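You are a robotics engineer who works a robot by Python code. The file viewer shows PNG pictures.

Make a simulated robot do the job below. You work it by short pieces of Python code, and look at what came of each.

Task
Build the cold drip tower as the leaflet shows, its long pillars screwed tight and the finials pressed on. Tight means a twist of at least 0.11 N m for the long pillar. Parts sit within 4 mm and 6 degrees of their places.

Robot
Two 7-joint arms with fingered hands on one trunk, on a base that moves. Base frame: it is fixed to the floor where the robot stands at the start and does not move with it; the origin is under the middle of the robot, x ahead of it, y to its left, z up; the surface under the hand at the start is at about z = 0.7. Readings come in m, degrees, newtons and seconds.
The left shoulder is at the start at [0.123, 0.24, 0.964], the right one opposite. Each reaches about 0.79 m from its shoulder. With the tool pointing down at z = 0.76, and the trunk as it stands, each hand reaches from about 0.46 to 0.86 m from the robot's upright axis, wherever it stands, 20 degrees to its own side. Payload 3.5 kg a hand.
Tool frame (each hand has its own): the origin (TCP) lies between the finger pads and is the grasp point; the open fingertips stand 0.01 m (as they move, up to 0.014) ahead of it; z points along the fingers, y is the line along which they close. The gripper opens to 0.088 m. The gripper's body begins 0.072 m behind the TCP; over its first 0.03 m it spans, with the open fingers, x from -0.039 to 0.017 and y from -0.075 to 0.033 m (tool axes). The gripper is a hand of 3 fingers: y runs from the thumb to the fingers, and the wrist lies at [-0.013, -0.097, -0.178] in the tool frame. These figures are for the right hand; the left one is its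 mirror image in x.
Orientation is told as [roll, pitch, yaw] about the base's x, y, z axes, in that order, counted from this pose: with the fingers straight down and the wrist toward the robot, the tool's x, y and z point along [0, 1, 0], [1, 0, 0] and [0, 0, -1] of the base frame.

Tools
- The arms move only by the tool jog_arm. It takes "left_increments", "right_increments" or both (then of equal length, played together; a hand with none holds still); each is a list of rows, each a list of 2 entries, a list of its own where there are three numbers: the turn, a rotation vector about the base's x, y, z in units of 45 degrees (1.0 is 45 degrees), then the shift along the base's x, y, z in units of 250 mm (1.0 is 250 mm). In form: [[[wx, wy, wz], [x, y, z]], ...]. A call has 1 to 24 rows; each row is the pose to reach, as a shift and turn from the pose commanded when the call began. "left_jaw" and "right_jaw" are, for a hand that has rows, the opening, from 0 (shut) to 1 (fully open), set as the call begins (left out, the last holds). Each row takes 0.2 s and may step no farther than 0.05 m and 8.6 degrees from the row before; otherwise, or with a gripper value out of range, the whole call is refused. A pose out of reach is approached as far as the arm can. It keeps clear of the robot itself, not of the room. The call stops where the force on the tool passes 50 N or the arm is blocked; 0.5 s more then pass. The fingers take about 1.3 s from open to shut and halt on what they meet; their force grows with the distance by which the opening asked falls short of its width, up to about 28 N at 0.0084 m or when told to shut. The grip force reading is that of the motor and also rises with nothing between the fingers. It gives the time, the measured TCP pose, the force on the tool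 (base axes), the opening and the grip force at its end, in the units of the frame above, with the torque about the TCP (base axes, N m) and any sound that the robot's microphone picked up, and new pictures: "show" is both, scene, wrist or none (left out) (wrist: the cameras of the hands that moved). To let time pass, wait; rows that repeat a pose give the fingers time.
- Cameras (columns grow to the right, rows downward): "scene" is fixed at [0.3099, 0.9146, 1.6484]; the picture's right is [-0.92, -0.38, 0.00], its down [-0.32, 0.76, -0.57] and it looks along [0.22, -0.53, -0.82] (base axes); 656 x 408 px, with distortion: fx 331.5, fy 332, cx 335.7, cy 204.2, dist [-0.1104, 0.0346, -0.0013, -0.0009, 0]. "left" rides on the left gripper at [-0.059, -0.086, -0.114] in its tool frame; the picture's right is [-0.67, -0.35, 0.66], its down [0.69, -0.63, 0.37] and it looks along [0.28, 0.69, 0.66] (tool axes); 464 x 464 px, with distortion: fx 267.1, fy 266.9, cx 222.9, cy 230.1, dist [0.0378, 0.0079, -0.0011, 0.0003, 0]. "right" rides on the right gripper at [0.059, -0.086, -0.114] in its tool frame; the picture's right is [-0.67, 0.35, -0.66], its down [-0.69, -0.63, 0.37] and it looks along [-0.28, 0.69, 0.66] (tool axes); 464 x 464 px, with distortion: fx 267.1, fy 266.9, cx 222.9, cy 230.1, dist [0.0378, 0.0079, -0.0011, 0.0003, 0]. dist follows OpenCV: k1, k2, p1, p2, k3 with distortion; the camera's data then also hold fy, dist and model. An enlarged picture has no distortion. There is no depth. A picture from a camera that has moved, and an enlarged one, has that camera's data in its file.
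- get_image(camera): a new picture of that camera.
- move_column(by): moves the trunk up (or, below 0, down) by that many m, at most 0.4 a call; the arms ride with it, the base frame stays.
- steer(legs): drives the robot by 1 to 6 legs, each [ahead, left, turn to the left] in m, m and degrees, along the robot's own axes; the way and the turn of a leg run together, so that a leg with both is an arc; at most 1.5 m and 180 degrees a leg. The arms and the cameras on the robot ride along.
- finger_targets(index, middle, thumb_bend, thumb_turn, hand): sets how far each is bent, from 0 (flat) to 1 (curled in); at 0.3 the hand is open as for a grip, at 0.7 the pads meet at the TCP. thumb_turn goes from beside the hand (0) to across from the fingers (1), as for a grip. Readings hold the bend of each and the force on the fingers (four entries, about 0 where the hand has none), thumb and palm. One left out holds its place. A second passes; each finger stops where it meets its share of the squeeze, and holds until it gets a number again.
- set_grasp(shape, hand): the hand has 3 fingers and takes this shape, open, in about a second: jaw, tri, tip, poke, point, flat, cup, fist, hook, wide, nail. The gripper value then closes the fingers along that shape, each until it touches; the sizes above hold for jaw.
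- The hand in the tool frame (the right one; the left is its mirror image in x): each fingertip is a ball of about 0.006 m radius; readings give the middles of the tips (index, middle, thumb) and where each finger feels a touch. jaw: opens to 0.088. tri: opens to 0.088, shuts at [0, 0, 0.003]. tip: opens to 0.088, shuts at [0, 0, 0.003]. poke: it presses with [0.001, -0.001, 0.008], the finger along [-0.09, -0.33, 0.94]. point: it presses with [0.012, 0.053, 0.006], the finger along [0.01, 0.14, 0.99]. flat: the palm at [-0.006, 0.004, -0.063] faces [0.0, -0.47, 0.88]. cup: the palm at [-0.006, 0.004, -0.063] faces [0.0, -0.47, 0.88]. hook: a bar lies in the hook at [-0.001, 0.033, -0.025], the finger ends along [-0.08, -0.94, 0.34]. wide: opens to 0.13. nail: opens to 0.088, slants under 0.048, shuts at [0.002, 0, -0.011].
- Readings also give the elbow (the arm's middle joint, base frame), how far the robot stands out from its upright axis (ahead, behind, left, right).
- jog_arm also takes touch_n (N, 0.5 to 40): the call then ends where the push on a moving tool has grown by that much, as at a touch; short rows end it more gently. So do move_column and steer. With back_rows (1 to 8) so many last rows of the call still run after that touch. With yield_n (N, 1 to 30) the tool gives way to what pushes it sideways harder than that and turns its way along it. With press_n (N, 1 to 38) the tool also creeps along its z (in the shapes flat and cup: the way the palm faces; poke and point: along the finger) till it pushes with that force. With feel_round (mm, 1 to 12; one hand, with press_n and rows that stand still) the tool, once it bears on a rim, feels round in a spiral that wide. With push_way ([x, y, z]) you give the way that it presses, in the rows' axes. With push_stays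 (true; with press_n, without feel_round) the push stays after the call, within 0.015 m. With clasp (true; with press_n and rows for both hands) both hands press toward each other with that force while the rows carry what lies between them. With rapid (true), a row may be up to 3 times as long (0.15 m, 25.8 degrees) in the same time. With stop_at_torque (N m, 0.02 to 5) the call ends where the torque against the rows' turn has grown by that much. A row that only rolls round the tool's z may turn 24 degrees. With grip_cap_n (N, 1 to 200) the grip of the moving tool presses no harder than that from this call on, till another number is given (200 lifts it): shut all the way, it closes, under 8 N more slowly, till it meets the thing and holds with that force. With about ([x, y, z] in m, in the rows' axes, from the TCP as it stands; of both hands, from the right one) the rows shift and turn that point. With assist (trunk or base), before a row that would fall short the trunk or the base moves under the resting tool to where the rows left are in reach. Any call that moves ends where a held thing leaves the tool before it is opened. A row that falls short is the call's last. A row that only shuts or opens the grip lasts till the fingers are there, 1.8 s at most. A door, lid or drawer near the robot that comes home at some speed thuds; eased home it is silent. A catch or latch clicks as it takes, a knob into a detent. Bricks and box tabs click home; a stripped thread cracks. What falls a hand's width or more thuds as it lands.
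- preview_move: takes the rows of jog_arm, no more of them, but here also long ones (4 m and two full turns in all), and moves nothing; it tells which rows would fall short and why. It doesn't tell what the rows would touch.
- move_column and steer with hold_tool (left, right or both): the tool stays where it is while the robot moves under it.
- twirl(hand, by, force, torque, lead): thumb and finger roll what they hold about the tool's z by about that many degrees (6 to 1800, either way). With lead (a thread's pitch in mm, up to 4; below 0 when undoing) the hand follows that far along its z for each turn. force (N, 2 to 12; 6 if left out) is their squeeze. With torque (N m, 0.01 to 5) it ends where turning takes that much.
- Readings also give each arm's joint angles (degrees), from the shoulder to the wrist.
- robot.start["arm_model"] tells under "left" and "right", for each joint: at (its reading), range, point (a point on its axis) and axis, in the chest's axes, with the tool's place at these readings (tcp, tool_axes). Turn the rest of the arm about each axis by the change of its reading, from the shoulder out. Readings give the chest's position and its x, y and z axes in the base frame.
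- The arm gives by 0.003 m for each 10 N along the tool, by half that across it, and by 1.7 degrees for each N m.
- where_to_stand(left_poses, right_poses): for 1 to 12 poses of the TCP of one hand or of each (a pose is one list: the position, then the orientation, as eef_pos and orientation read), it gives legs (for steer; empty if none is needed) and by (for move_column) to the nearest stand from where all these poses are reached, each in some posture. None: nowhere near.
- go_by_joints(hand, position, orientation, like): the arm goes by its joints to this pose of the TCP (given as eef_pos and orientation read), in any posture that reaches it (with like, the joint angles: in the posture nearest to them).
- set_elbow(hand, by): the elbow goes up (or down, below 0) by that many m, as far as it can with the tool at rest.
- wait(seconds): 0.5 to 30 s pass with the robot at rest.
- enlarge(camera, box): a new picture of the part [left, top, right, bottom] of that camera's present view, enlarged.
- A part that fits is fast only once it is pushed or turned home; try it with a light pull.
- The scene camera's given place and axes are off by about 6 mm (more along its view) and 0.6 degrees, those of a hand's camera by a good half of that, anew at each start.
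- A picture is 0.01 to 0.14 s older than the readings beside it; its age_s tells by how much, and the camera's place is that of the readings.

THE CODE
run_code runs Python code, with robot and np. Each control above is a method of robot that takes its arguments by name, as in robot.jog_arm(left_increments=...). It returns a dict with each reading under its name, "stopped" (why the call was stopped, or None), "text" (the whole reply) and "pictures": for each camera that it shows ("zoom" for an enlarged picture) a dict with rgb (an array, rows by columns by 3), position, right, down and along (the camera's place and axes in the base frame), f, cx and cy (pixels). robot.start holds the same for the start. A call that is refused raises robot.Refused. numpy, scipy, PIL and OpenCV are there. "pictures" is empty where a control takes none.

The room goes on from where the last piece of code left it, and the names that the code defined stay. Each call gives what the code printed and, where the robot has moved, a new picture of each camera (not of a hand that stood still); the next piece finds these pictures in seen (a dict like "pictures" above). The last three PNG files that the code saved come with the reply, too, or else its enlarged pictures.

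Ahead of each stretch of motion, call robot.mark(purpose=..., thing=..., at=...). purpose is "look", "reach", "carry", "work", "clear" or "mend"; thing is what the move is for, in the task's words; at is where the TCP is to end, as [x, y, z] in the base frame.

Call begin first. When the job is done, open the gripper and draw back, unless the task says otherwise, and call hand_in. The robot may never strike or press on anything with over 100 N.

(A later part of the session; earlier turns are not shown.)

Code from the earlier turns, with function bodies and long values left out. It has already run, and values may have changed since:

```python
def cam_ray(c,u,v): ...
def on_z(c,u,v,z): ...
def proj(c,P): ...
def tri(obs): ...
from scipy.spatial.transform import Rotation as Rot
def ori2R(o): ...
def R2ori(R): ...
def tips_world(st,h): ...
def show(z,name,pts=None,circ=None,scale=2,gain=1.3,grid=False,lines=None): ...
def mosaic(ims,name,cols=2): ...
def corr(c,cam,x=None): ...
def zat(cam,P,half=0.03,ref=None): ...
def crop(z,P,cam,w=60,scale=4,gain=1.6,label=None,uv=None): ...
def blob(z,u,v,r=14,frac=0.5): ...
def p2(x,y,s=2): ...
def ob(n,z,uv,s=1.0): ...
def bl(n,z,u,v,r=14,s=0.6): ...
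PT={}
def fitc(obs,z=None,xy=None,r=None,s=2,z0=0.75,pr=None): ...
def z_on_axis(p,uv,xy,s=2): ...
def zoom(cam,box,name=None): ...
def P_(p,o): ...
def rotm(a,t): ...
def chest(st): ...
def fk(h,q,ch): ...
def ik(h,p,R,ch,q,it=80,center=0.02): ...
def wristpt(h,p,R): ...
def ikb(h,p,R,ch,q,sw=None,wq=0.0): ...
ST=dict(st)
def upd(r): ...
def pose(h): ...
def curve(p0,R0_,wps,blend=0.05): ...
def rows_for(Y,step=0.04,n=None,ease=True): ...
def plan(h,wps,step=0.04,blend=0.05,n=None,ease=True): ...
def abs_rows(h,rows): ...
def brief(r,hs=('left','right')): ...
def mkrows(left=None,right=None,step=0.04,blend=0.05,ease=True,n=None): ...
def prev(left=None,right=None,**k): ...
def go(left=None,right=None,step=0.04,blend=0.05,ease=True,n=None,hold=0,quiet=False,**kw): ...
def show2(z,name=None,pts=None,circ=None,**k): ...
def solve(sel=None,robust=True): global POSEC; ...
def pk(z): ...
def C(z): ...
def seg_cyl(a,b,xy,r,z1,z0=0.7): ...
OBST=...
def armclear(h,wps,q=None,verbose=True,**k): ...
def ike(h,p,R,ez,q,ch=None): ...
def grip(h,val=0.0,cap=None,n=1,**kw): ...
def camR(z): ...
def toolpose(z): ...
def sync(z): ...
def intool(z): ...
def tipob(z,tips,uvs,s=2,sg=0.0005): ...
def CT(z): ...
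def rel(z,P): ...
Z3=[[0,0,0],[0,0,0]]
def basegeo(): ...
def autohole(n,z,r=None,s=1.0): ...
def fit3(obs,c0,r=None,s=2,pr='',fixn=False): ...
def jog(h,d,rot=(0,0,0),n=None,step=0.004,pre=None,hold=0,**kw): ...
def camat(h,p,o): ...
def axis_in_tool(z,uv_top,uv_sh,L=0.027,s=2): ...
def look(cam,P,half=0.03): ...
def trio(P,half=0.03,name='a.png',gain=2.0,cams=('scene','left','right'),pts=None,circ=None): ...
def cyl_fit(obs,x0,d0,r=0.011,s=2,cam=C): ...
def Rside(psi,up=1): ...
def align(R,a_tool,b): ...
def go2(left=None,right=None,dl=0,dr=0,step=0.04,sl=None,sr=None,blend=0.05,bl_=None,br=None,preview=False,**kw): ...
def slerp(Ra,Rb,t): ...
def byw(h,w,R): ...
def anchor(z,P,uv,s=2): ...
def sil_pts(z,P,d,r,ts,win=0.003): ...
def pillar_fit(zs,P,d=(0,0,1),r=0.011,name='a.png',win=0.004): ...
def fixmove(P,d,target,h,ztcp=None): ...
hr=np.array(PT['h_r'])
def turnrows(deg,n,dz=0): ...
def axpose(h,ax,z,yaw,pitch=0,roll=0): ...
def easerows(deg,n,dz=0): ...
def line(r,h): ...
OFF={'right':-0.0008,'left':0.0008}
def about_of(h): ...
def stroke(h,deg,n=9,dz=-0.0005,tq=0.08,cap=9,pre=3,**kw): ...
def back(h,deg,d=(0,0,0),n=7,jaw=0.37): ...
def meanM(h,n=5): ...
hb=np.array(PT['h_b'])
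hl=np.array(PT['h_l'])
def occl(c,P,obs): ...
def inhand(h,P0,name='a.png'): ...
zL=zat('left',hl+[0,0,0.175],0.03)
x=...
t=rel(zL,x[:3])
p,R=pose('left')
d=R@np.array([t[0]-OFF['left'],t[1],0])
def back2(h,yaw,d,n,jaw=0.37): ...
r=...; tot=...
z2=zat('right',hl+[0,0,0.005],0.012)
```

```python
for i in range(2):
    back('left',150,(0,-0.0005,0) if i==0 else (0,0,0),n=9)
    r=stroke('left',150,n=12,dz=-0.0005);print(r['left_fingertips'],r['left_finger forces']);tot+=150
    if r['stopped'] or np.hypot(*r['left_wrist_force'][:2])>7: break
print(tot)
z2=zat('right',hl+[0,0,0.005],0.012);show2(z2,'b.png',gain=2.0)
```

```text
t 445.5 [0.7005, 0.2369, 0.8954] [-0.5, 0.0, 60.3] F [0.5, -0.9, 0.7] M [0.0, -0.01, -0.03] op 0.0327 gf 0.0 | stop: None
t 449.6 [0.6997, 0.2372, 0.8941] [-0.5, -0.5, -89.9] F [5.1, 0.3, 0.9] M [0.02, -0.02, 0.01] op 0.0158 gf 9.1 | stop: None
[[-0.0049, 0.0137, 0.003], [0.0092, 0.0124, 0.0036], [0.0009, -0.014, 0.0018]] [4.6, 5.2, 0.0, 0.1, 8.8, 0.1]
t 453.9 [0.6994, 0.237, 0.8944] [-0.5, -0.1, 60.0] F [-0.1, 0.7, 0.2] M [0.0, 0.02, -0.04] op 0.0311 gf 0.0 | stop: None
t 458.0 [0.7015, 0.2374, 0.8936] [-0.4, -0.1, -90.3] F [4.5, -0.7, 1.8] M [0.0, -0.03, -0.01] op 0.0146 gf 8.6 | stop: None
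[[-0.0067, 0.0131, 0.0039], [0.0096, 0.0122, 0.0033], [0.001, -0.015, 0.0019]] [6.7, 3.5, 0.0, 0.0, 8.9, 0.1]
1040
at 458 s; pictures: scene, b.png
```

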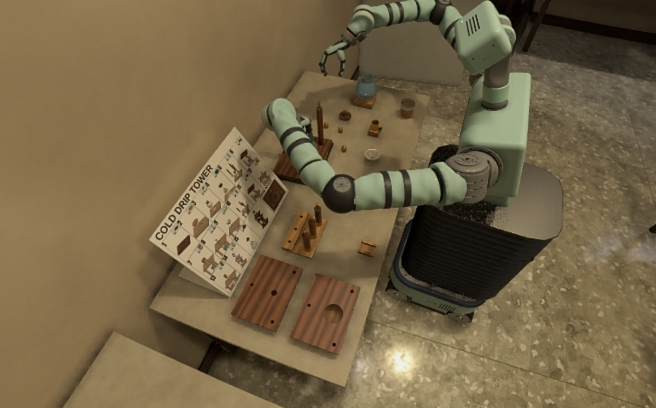

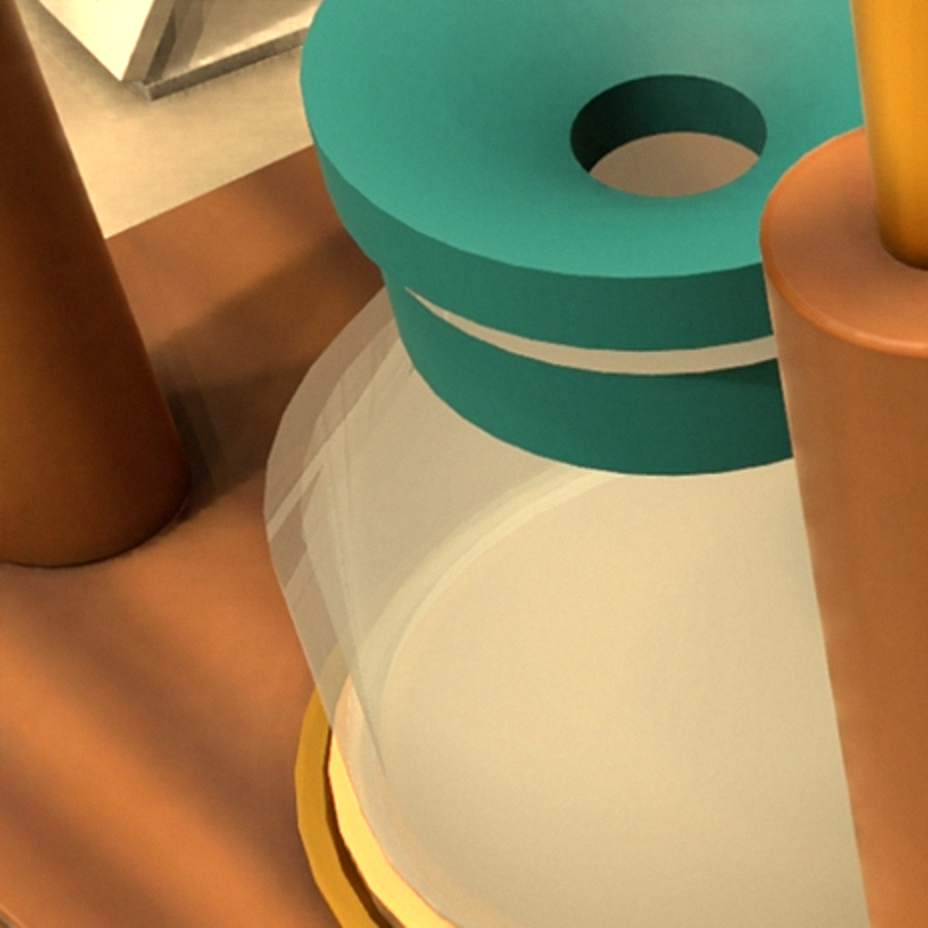

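```python
def gcen(h):
    T=np.array(ST[h+'_fingertips'])[:,:2];A=2*(T[1:]-T[0]);b=(T[1:]**2).sum(1)-(T[0]**2).sum()
    c=np.linalg.solve(A,b);print('grip centre mm',(c*1000).round(1),'thumb x',T[2,0]*1000,'r',round(np.linalg.norm(T[0]-c)*1000,1));return c
OFF['left']=-0.0005
back('left',135,(0.0015,0.0005,0),n=9)
r=grip('left',0.0,20,n=3);print(r['left_mean force']);c=gcen('left')
if -0.0025<c[0]<0.0015:
    r=upd(robot.jog_arm(left_increments=easerows(120,20,-0.0003),about=about_of('left'),stop_at_torque=0.16));line(r,'left');gcen('left')
    if r['stopped']: meanM('left',4)
```

```text
t 461.4 [0.7006, 0.2387, 0.8939] [-0.5, 0.0, 45.1] F [0.5, 0.0, 0.3] M [0.01, 0.04, 0.0] op 0.0331 gf 0.0 | stop: None
t 463.1 stopped: None
  left [0.7007, 0.2388, 0.8935] [-0.2, 0.1, 45.1] F [-0.9, 1.2, 0.9] M [0.03, 0.0, 0.02] open 0.0167 gf 14.4
     q [119.2, 49.5, -95.6, 95.6, 109.2, -110.2, 152.0] elb [0.4783, 0.4216, 1.1397] ff [8.0, 3.8, 0.0, 0.1, 11.0, 0.1]
  > left joints allow a turn about the tool's z of: [180.0, -50.0]
   tips [[-0.0049, 0.0138, 0.0034], [0.0089, 0.0104, 0.0031], [0.0004, -0.014, 0.0016]]
[-0.08, 0.18, 0.13]
grip centre mm [-0.9  0.1] thumb x 0.4 r 14.2
t 467.3 [0.7028, 0.2418, 0.8938] [0.0, -0.2, -29.7] F [1.1, 2.9, 0.1] M [0.02, -0.05, 0.17] op 0.0131 gf 20.0 | stop: stopped in row 13 (left hand): the torque grew by the amount asked; the commanded pose is now the measured one stopped in row 13 (left hand): the torque grew by the amount asked; the commanded pose is now the measured one
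grip centre mm [-3.2  1.6] thumb x -2.3 r 13.9
[0.02, 0.1, 0.04, 0.02] [-0.098 -0.032  0.045] [ 8.82  3.58 -0.06]
at 469 s; pictures: scene, left
```

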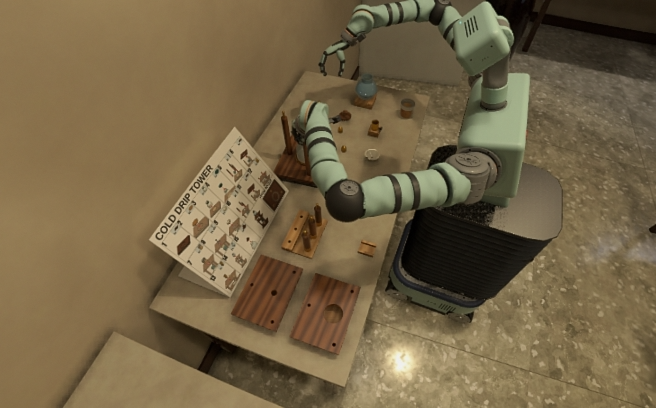

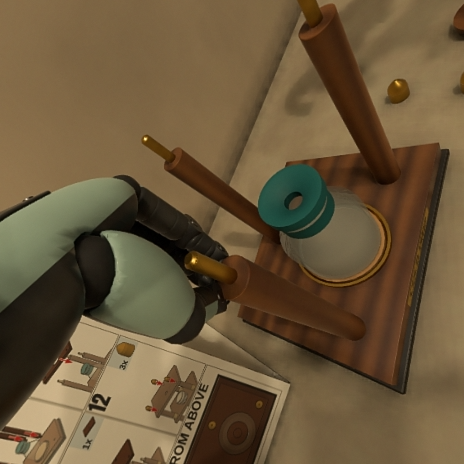

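```python
print(ST['left_eef_pos'],ST['left_orientation'],ST['left_fingertips'])
robot.mark(purpose='mend',thing='long pillar',at=[0.702,0.2375,0.893])
OFF['left']=0.0
p,R=pose('left');d=np.array([0.7015-0.7028,0.2378-0.2418,0])
rows=[Z3]*2+[[[0,0,float(20*s/45)],list(map(float,d*s/.25))] for s in (0.3,0.7,1.0)]
r=upd(robot.jog_arm(left_increments=rows,left_jaw=0.40));line(r,'left')
zL=zat('left',hl+[0,0,0.175],0.03);show2(zL,'a.png',gain=2.0,circ=[(hl+[0,0,0.1755],0.011)])
print(rel(zL,hl+[0,0,0.1755]))
```

```text
[0.7036, 0.2423, 0.8936] [-0.3, -0.4, -29.8] [[-0.0023, 0.0095, 0.0031], [0.0096, 0.0075, 0.0029], [0.0082, 0.0019, -0.003]]
t 472.4 [0.7002, 0.2361, 0.8936] [-0.2, -0.3, -10.1] F [0.0, -0.3, 0.9] M [0.04, 0.01, -0.01] op 0.0357 gf 0.1 | stop: None
[ 0.0019  0.0005 -0.0129]
at 472 s; pictures: scene, left, a.png
```

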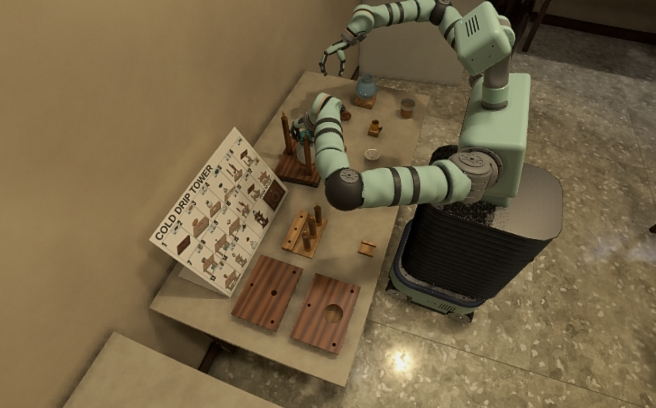

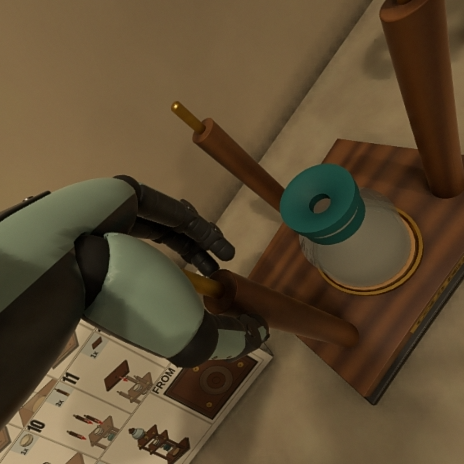

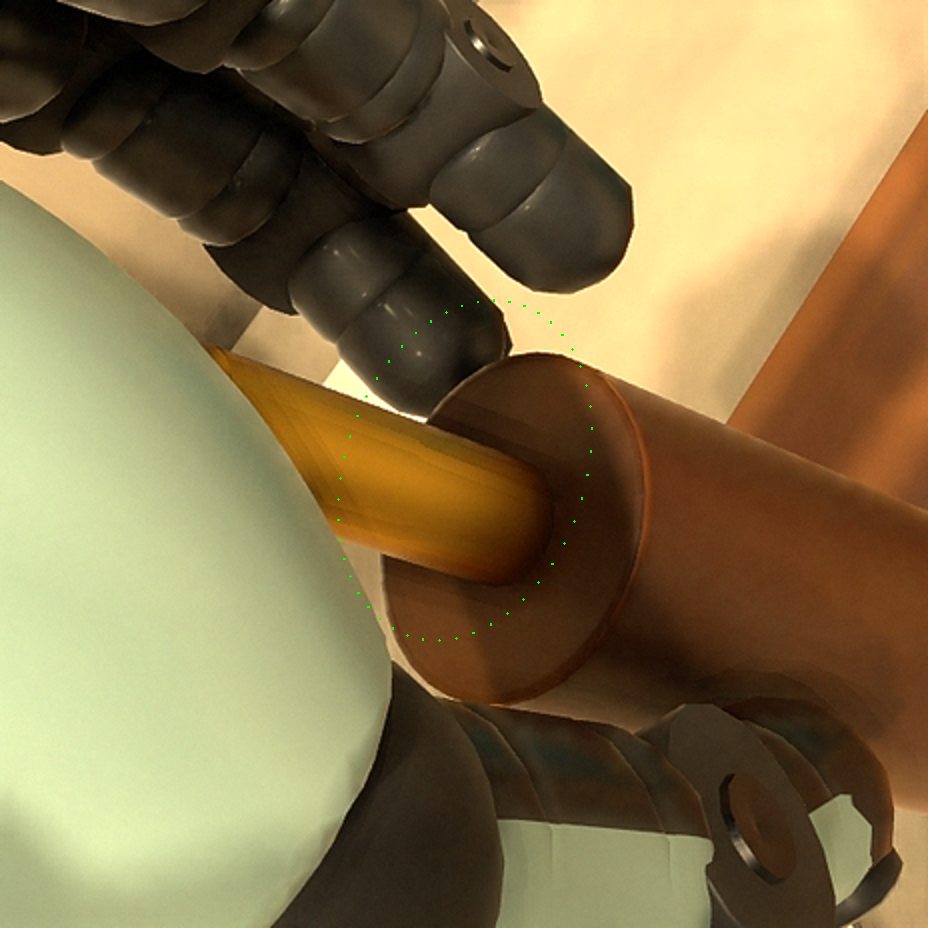

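```python
x=fitc([(zL,[(428,420),(480,372),(545,352),(600,370),(638,425),(650,500),(638,575),(600,645),(545,695),(490,704),(430,686),(395,635),(383,560)])],r=0.011,z0=0.905,pr='sh');print(rel(zL,x[:3]))
x=fitc([(zL,[(428,420),(480,372),(545,352),(600,370),(638,425),(650,500),(638,575),(600,645),(545,695),(490,704),(430,686),(395,635),(383,560)])],z=0.9055,pr='sh');print(rel(zL,x[:3]))
circ=[(h_,0.011) for h_ in(hl,hr,hb)]+[(h_+[0,0,0.1755],0.011) for h_ in(hl,hr,hb)]
zS=zat('scene',np.array([0.74,0.165,0.78]),0.13);show2(zS,'a.png',gain=2,circ=circ,pts=[PT[k] for k in PT if k.startswith('c_') or k.startswith('b_')] or None)
zR=zat('right',np.array([0.74,0.165,0.80]),0.13);show2(zR,'b.png',gain=2,circ=circ)
zL2=zat('left',np.array([0.74,0.165,0.78]),0.13);show2(zL2,'c.png',gain=2,circ=circ)
print(PT.keys())
```

```text
sh [0.6955 0.2368 0.9056 0.011 ] rms mm 0.08
[ 0.0001 -0.0057 -0.013 ]
sh [0.6957 0.2369 0.9055 0.011 ] rms mm 0.08
[ 0.0002 -0.0056 -0.0128]
dict_keys(['L0t0', 'L0t1', 'L0t2', 'R0t0', 'R0t1', 'R0t2', 'c_fr', 'c_nl', 'c_nr', 'carafetop', 'coaster', 'cr1', 'cr2', 'cr3', 'cr4', 'fin3t', 'globetop', 'h_b', 'h_l', 'h_r', 'lf1', 'lf2', 'lidtop', 'lp2', 'm_b', 'm_fl', 'm_fr', 'rk1', 'sp1', 'sp1s', 'sp2', 'sp2s', 't_c', 't_fl', 't_l', 't_nl', 'valvetop', 'c_fl', 'lp1', 'lp1s', 'lp2s', 'lp3', 'lp3s', 'm_c', 'm_l', 'm_nl', 'm_nr', 'm_r', 'sp3', 'sp3s', 't_b', 't_fr', 't_nr', 't_r', 'L0t0r', 'L0t1r', 'L0t2r', 'R0t0r', 'R0t1r', 'R0t2r', 'fin1t', 'fin2t', 'fin2n', 'tip0', 'tip1', 'tip10', 'tip11', 'tip12', 'tip13', 'tip14', 'tip15', 'tip16', 'tip17', 'tip2', 'tip3', 'tip4', 'tip5', 'tip6', 'tip7', 'tip8', 'tip9'])
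at 472 s; pictures: a.png, b.png, c.png
```

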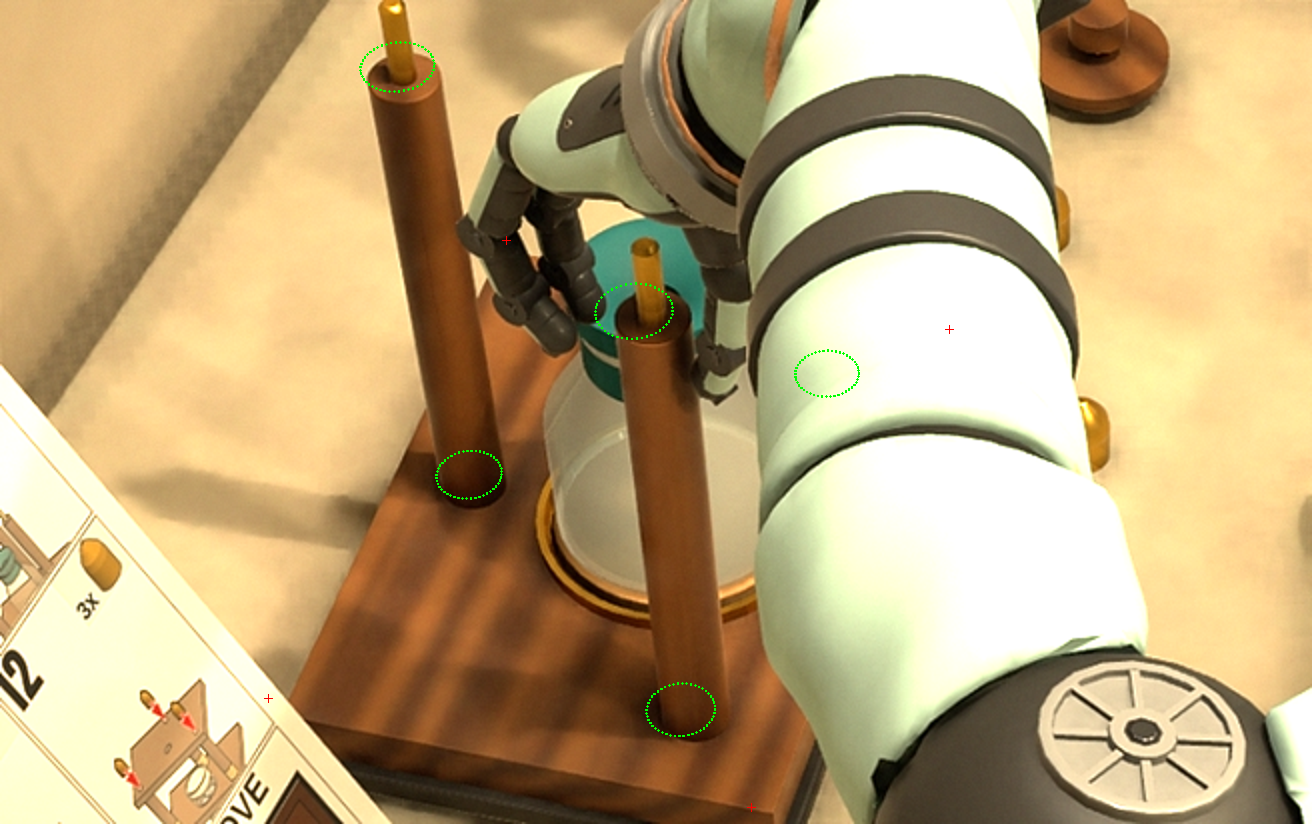

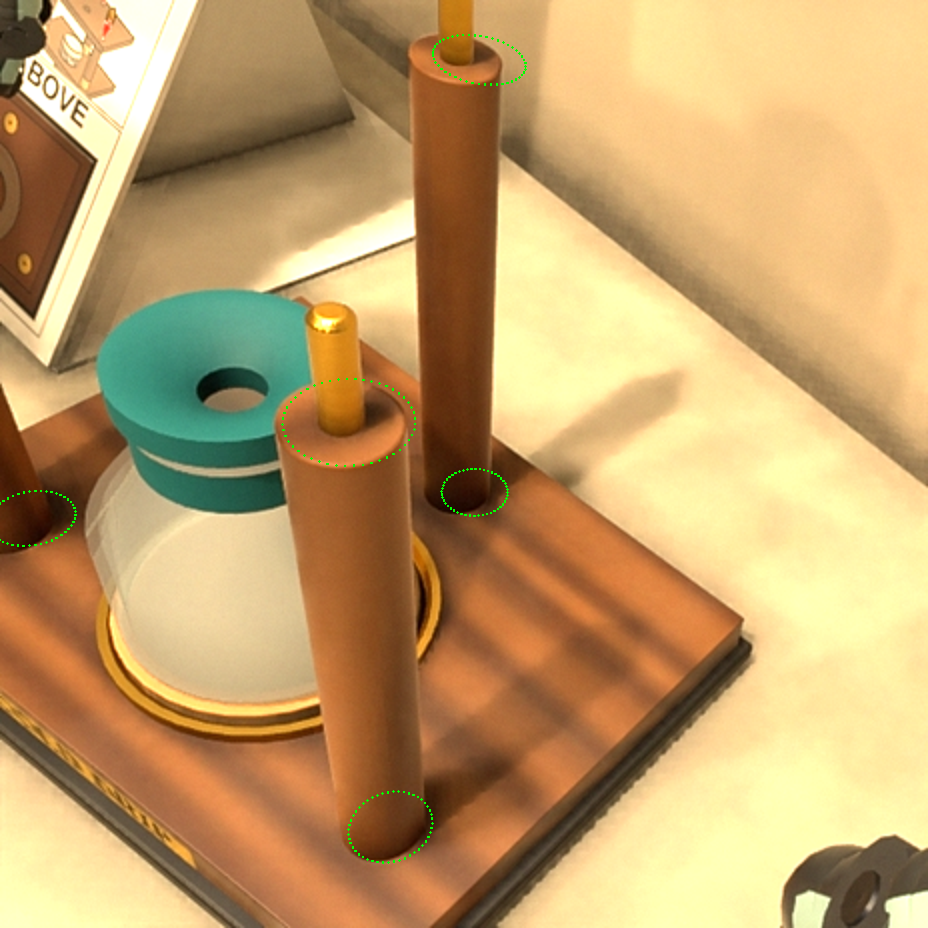

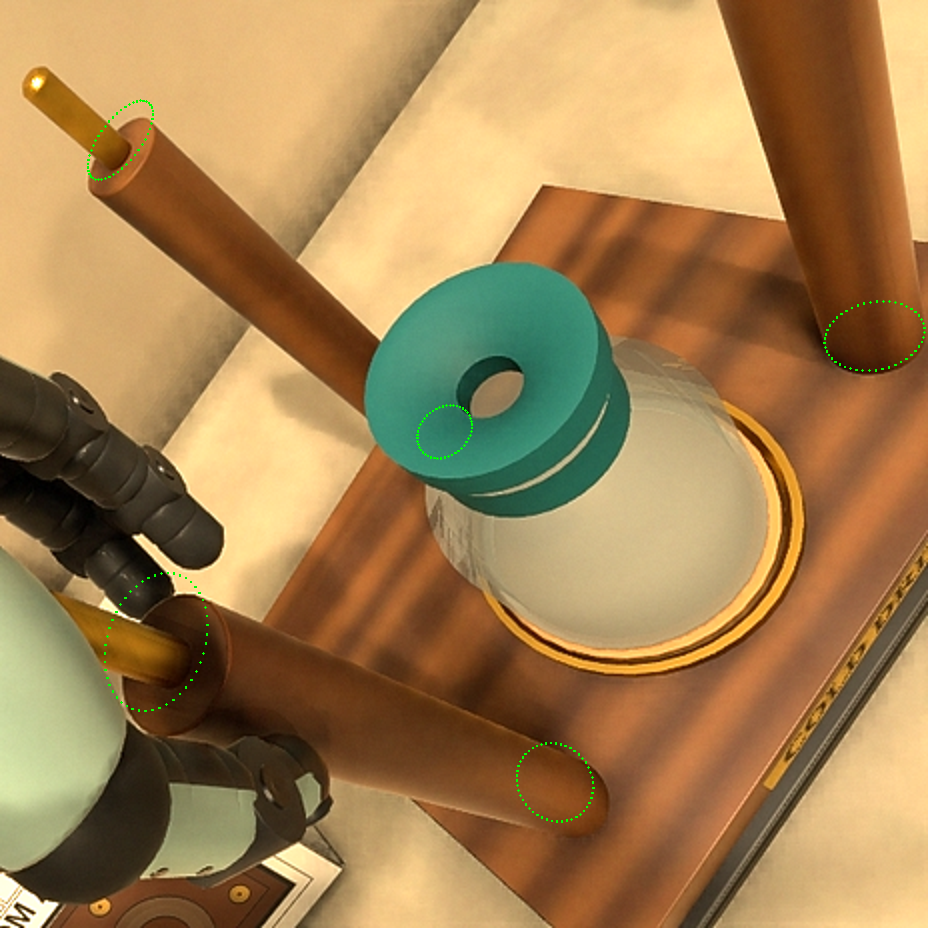

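```python
p,R=pose('left');d=R@np.array([0.0002+0.0003,-0.0056+0.0003,0]);d[2]=0
r=upd(robot.jog_arm(left_increments=[[[0,0,0],list(map(float,d/.25))]]));line(r,'left')
robot.mark(purpose='work',thing='long pillar',at=[0.696,0.2375,0.893])
r=grip('left',0.0,17,n=3);print(r['left_mean force']);c=gcen('left')
if -0.002<c[0]<0.0015:
    OFF['left']=float(c[0])
    r=upd(robot.jog_arm(left_increments=turnrows(30,8),about=about_of('left'),stop_at_torque=0.15));line(r,'left');gcen('left')
    meanM('left',2);gcen('left')
```

```text
t 473.0 [0.6953, 0.2368, 0.8941] [-0.2, -0.3, -10.1] F [0.0, -0.4, 0.7] M [0.01, 0.01, 0.03] op 0.0357 gf 0.1 | stop: None
t 475.1 stopped: None
  left [0.6944, 0.2361, 0.8946] [-0.2, -0.3, -10.1] F [1.7, -1.3, 0.7] M [-0.04, -0.03, -0.06] open 0.0141 gf 15.2
     q [102.8, 64.9, -77.1, 107.1, 87.3, -77.4, 84.7] elb [0.4511, 0.5112, 1.0911] ff [10.1, 4.6, 0.0, 0.1, 11.9, 0.0]
  > left joints allow a turn about the tool's z of: [120.0, -100.0]
   tips [[-0.0056, 0.0124, 0.0029], [0.0088, 0.0106, 0.0024], [-0.0003, -0.0151, 0.0023]]
[0.48, -0.26, 0.1]
grip centre mm [ 0.1 -0.8] thumb x -0.3 r 14.3
t 476.9 [0.6946, 0.236, 0.8945] [0.1, -0.2, -28.3] F [-0.6, -0.7, -0.4] M [0.03, -0.04, 0.09] op 0.0132 gf 16.9 | stop: stopped in row 6 (left hand): the torque grew by the amount asked; the commanded pose is now the measured one stopped in row 6 (left hand): the torque grew by the amount asked; the commanded pose is now the measured one
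grip centre mm [ 0.1 -1.2] thumb x -4.8999999999999995 r 14.7
[0.11, 0.12] [-0.01  -0.01   0.115] [-0.66 -1.4   0.  ]
grip centre mm [ 0.1 -0.8] thumb x -3.4 r 14.5
at 478 s; pictures: scene, left
```

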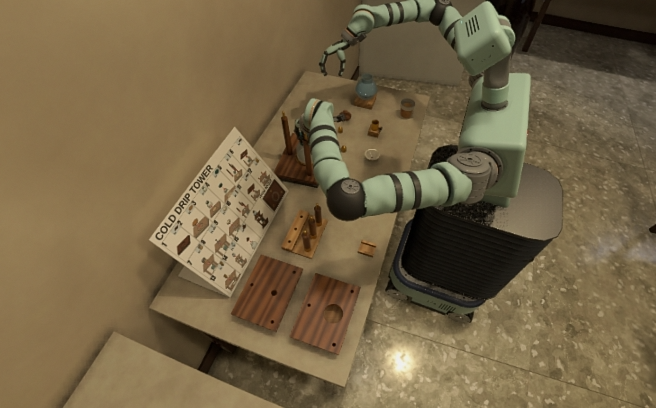

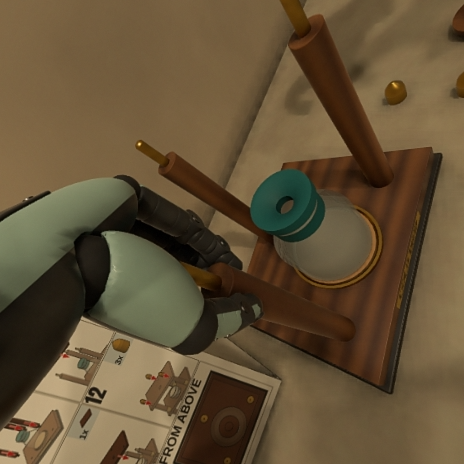

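```python
p,R=pose('left');d=R@np.array([0.001,0,0]);d[2]=0
rows=[[[0,0,float(-12*s/45)],list(map(float,d*min(1,2*s)/.25))] for s in np.linspace(0.2,1,5)]
r=upd(robot.jog_arm(left_increments=rows,left_jaw=0.0,grip_cap_n=24,about=about_of('left'),stop_at_torque=0.09));line(r,'left');gcen('left')
meanM('left',2);gcen('left')
```

```text
t 479.4 [0.6939, 0.2346, 0.8934] [-0.1, -0.1, -40.4] F [-13.3, -10.5, 0.9] M [-0.01, 0.0, 0.01] op 0.0117 gf 23.6 | stop: None
grip centre mm [ 6.2 -0.9] thumb x -1.1 r 13.9
[0.11, 0.16] [-0.025 -0.015  0.135] [-10.12  -8.14   0.04]
grip centre mm [ 8.7 -0.9] thumb x 0.0 r 14.5
at 480 s; pictures: scene, left
```

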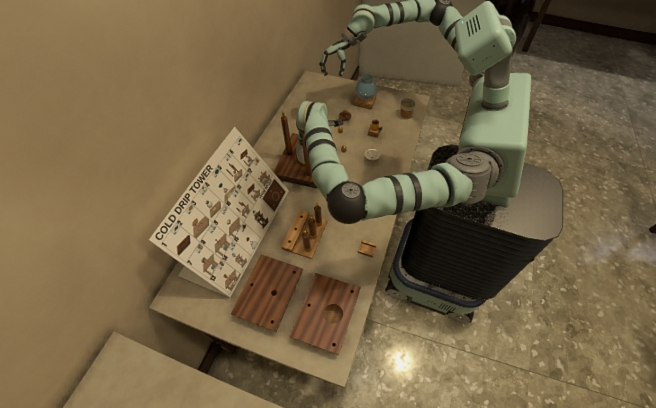

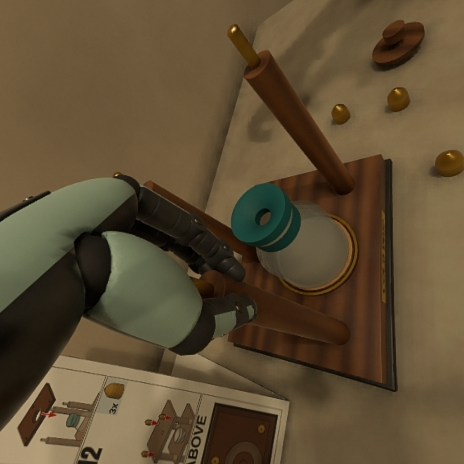

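```python
robot.mark(purpose='clear',thing='long pillar',at=[0.66,0.33,0.98])
p,R=pose('left')
rows=[Z3]*3+plan('left',[(np.array([p[0]+0.004,p[1]+0.003,0.96]),[0,0,-38]),(np.array([0.655,0.33,0.985]),[0,0,-30])],0.035,0.02)
r=upd(robot.jog_arm(left_increments=rows,left_jaw=0.6,grip_cap_n=14));brief(r,['left'])
circ=[(h_,0.011) for h_ in(hl,hr,hb)]+[(h_+[0,0,0.1755],0.011) for h_ in(hl,hr,hb)]
zS=zat('scene',np.array([0.74,0.165,0.80]),0.13);show2(zS,'a.png',gain=2,circ=circ)
zR=zat('right',np.array([0.74,0.165,0.82]),0.14);show2(zR,'b.png',gain=2,circ=circ)
zL2=zat('left',np.array([0.74,0.165,0.82]),0.14);show2(zL2,'c.png',gain=2,circ=circ)
```

```text
t 485.4 stopped: None
  left [0.6565, 0.3337, 0.984] [0.4, -0.2, -29.9] F [-0.4, -0.5, 0.4] M [-0.02, 0.0, -0.01] open 0.0555 gf 0.0
     q [101.1, 86.0, -65.2, 108.4, 115.0, -73.8, 40.4] elb [0.3644, 0.5822, 1.1182] ff [0.0, 0.1, 0.0, 0.0, 0.0, 0.0]
  > left joints allow a turn about the tool's z of: [70.0, -130.0]
at 485 s; pictures: scene, left, a.png, b.png, c.png
```

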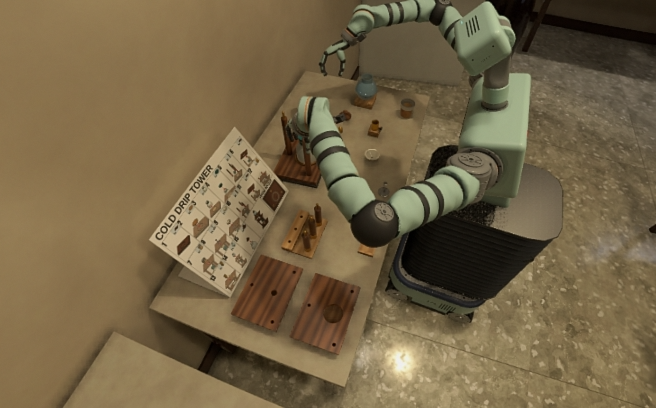

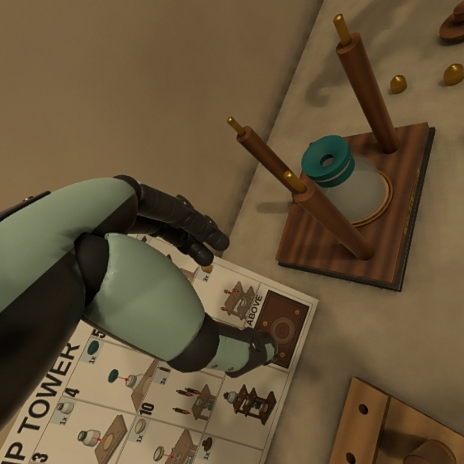

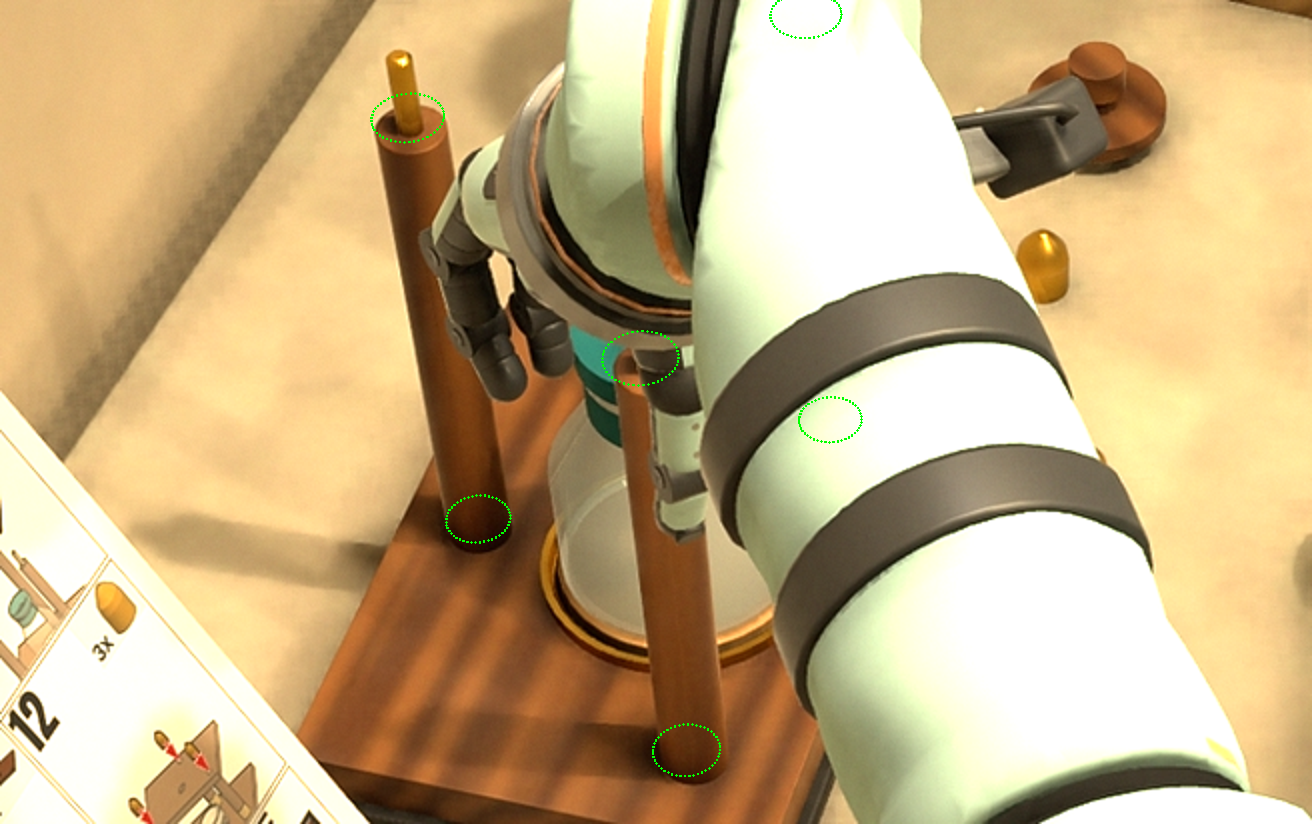

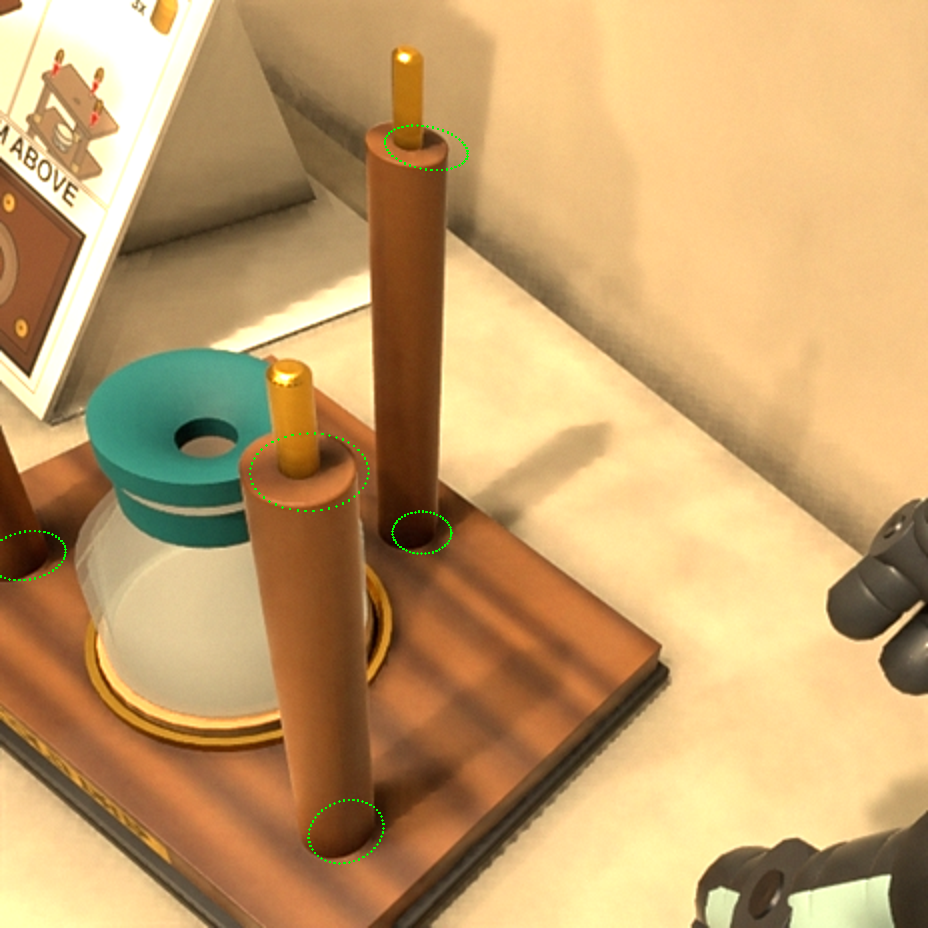

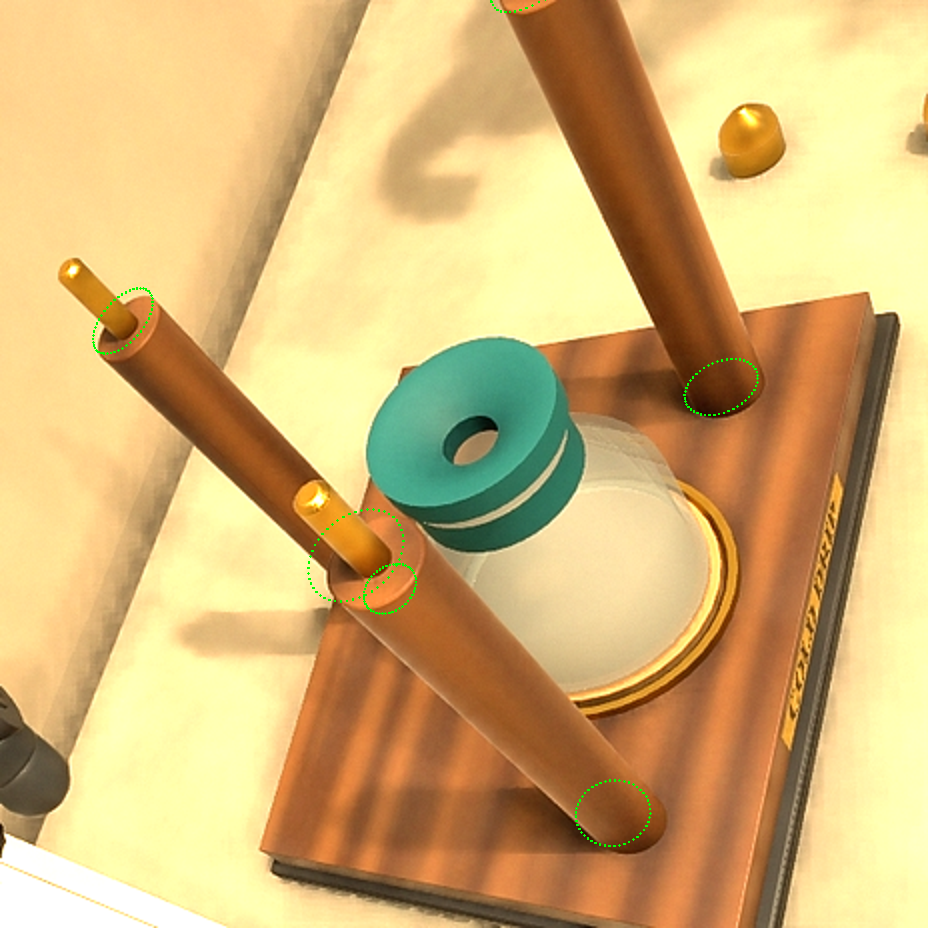

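```python
for k in PT:
    if k[:2] in('m_','t_'): print(k,np.round(PT[k],4))
def shelfgeo(pre):
    m=(PT[pre+'_r']+PT[pre+'_l'])/2;t=PT[pre+'_l']-PT[pre+'_r'];n=PT[pre+'_b']-m
    yaw=np.degrees((np.arctan2(n[1],n[0])+np.arctan2(-t[0],t[1]))/2);return m+n*30/102,yaw,np.linalg.norm(t),np.linalg.norm(n)
print(shelfgeo('m'),shelfgeo('t'))
cm,ym,_,_=shelfgeo('m');u=np.array([np.cos(np.radians(ym)),np.sin(np.radians(ym)),0]);v=np.array([-u[1],u[0],0])
G=cm+u*0.05975-v*0.001
OBST['P3']=(hl[:2],0.011,0.934)
wl=[(np.array([0.55,0.54,0.91]),[0,0,-8]),(np.array([G[0],G[1],0.80]),[0,0,ym]),(np.array([G[0],G[1],0.775]),[0,0,ym])]
q=armclear('left',wl+[(np.array([G[0],G[1],0.734]),[0,0,ym])],blend=0.04)
go2(left=wl,bl_=0.04,preview=True)
```

```text
m_b [0.4946 0.6766 0.7367]
m_fl [0.5071 0.7749 0.7367]
m_fr [0.5175 0.5796 0.7367]
t_c [0.6026 0.6826 0.737 ]
t_fl [0.6869 0.7847 0.737 ]
t_l [0.5682 0.7588 0.737 ]
t_nl [0.5467 0.7771 0.737 ]
m_c [0.4225 0.673  0.7367]
m_l [0.388  0.7489 0.7367]
m_nl [0.3667 0.7674 0.7367]
m_nr [0.3783 0.5714 0.7367]
m_r [0.3969 0.5929 0.7367]
t_b [0.6747 0.6863 0.737 ]
t_fr [0.697 0.59  0.737]
t_nr [0.5579 0.5819 0.737 ]
t_r [0.577  0.6026 0.737 ]
(array([0.4225, 0.6726, 0.7367]), np.float64(3.2230242725676645), np.float64(0.1562841131935658), np.float64(0.10233972257284622)) (array([0.6026, 0.6824, 0.737 ]), np.float64(3.182072841577483), np.float64(0.15643740431633732), np.float64(0.1022278541941489))
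left end q [  98.  119. -130.  103.  130.   -8.  -27.] elbow [0.191 0.627 1.117] err 0.0 close: {}
14 every row is in reach
left fingertips at the last pose, as now bent (base frame): [[0.515, 0.671, 0.772], [0.515, 0.686, 0.773], [0.45, 0.673, 0.773]]
at 485 s; pictures: scene
```

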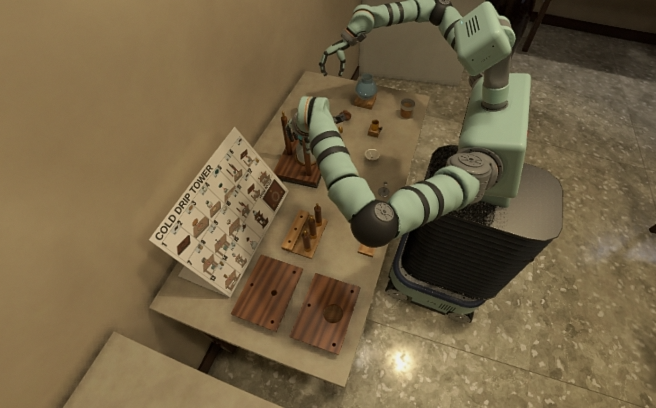

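```python
G=cm+u*0.05975
wl=[(np.array([0.55,0.54,0.91]),[0,0,-8]),(np.array([G[0],G[1],0.80]),[0,0,ym]),(np.array([G[0],G[1],0.765]),[0,0,ym])]
robot.mark(purpose='reach',thing='middle shelf',at=[float(G[0]),float(G[1]),0.734])
r=go2(left=wl,bl_=0.04,left_jaw=0.9);print(r['left_fingertips'])
zL=zat('left',cm+u*0.04,0.075);show2(zL,'a.png',gain=1.8,circ=[(cm,0.0275),(PT['m_b'],0.005),(PT['m_r'],0.005),(PT['m_l'],0.005)],pts=[PT['m_fr'],PT['m_fl']])
zS=zat('scene',np.array([0.74,0.165,0.86]),0.11);show2(zS,'b.png',gain=2)
zR=zat('right',np.array([0.74,0.165,0.88]),0.10);show2(zR,'c.png',gain=2)
```

```text
t 489.4 stopped: None
  left [0.4842, 0.6747, 0.7672] [-0.5, 0.3, 3.1] F [-0.4, 1.2, -0.3] M [-0.01, -0.03, -0.01] open 0.0795 gf 0.0
     q [87.3, 123.7, -114.4, 105.8, 127.7, -14.4, -19.8] elb [0.1712, 0.6231, 1.1289] ff [0.0, 0.0, 0.0, 0.0, 0.0, 0.1]
  > left joints allow a turn about the tool's z of: [0.0, 0.0]
[[-0.0045, 0.0452, 0.0044], [0.0108, 0.0452, 0.0038], [0.0006, -0.0458, 0.0015]]
at 489 s; pictures: scene, left, a.png, b.png, c.png
```

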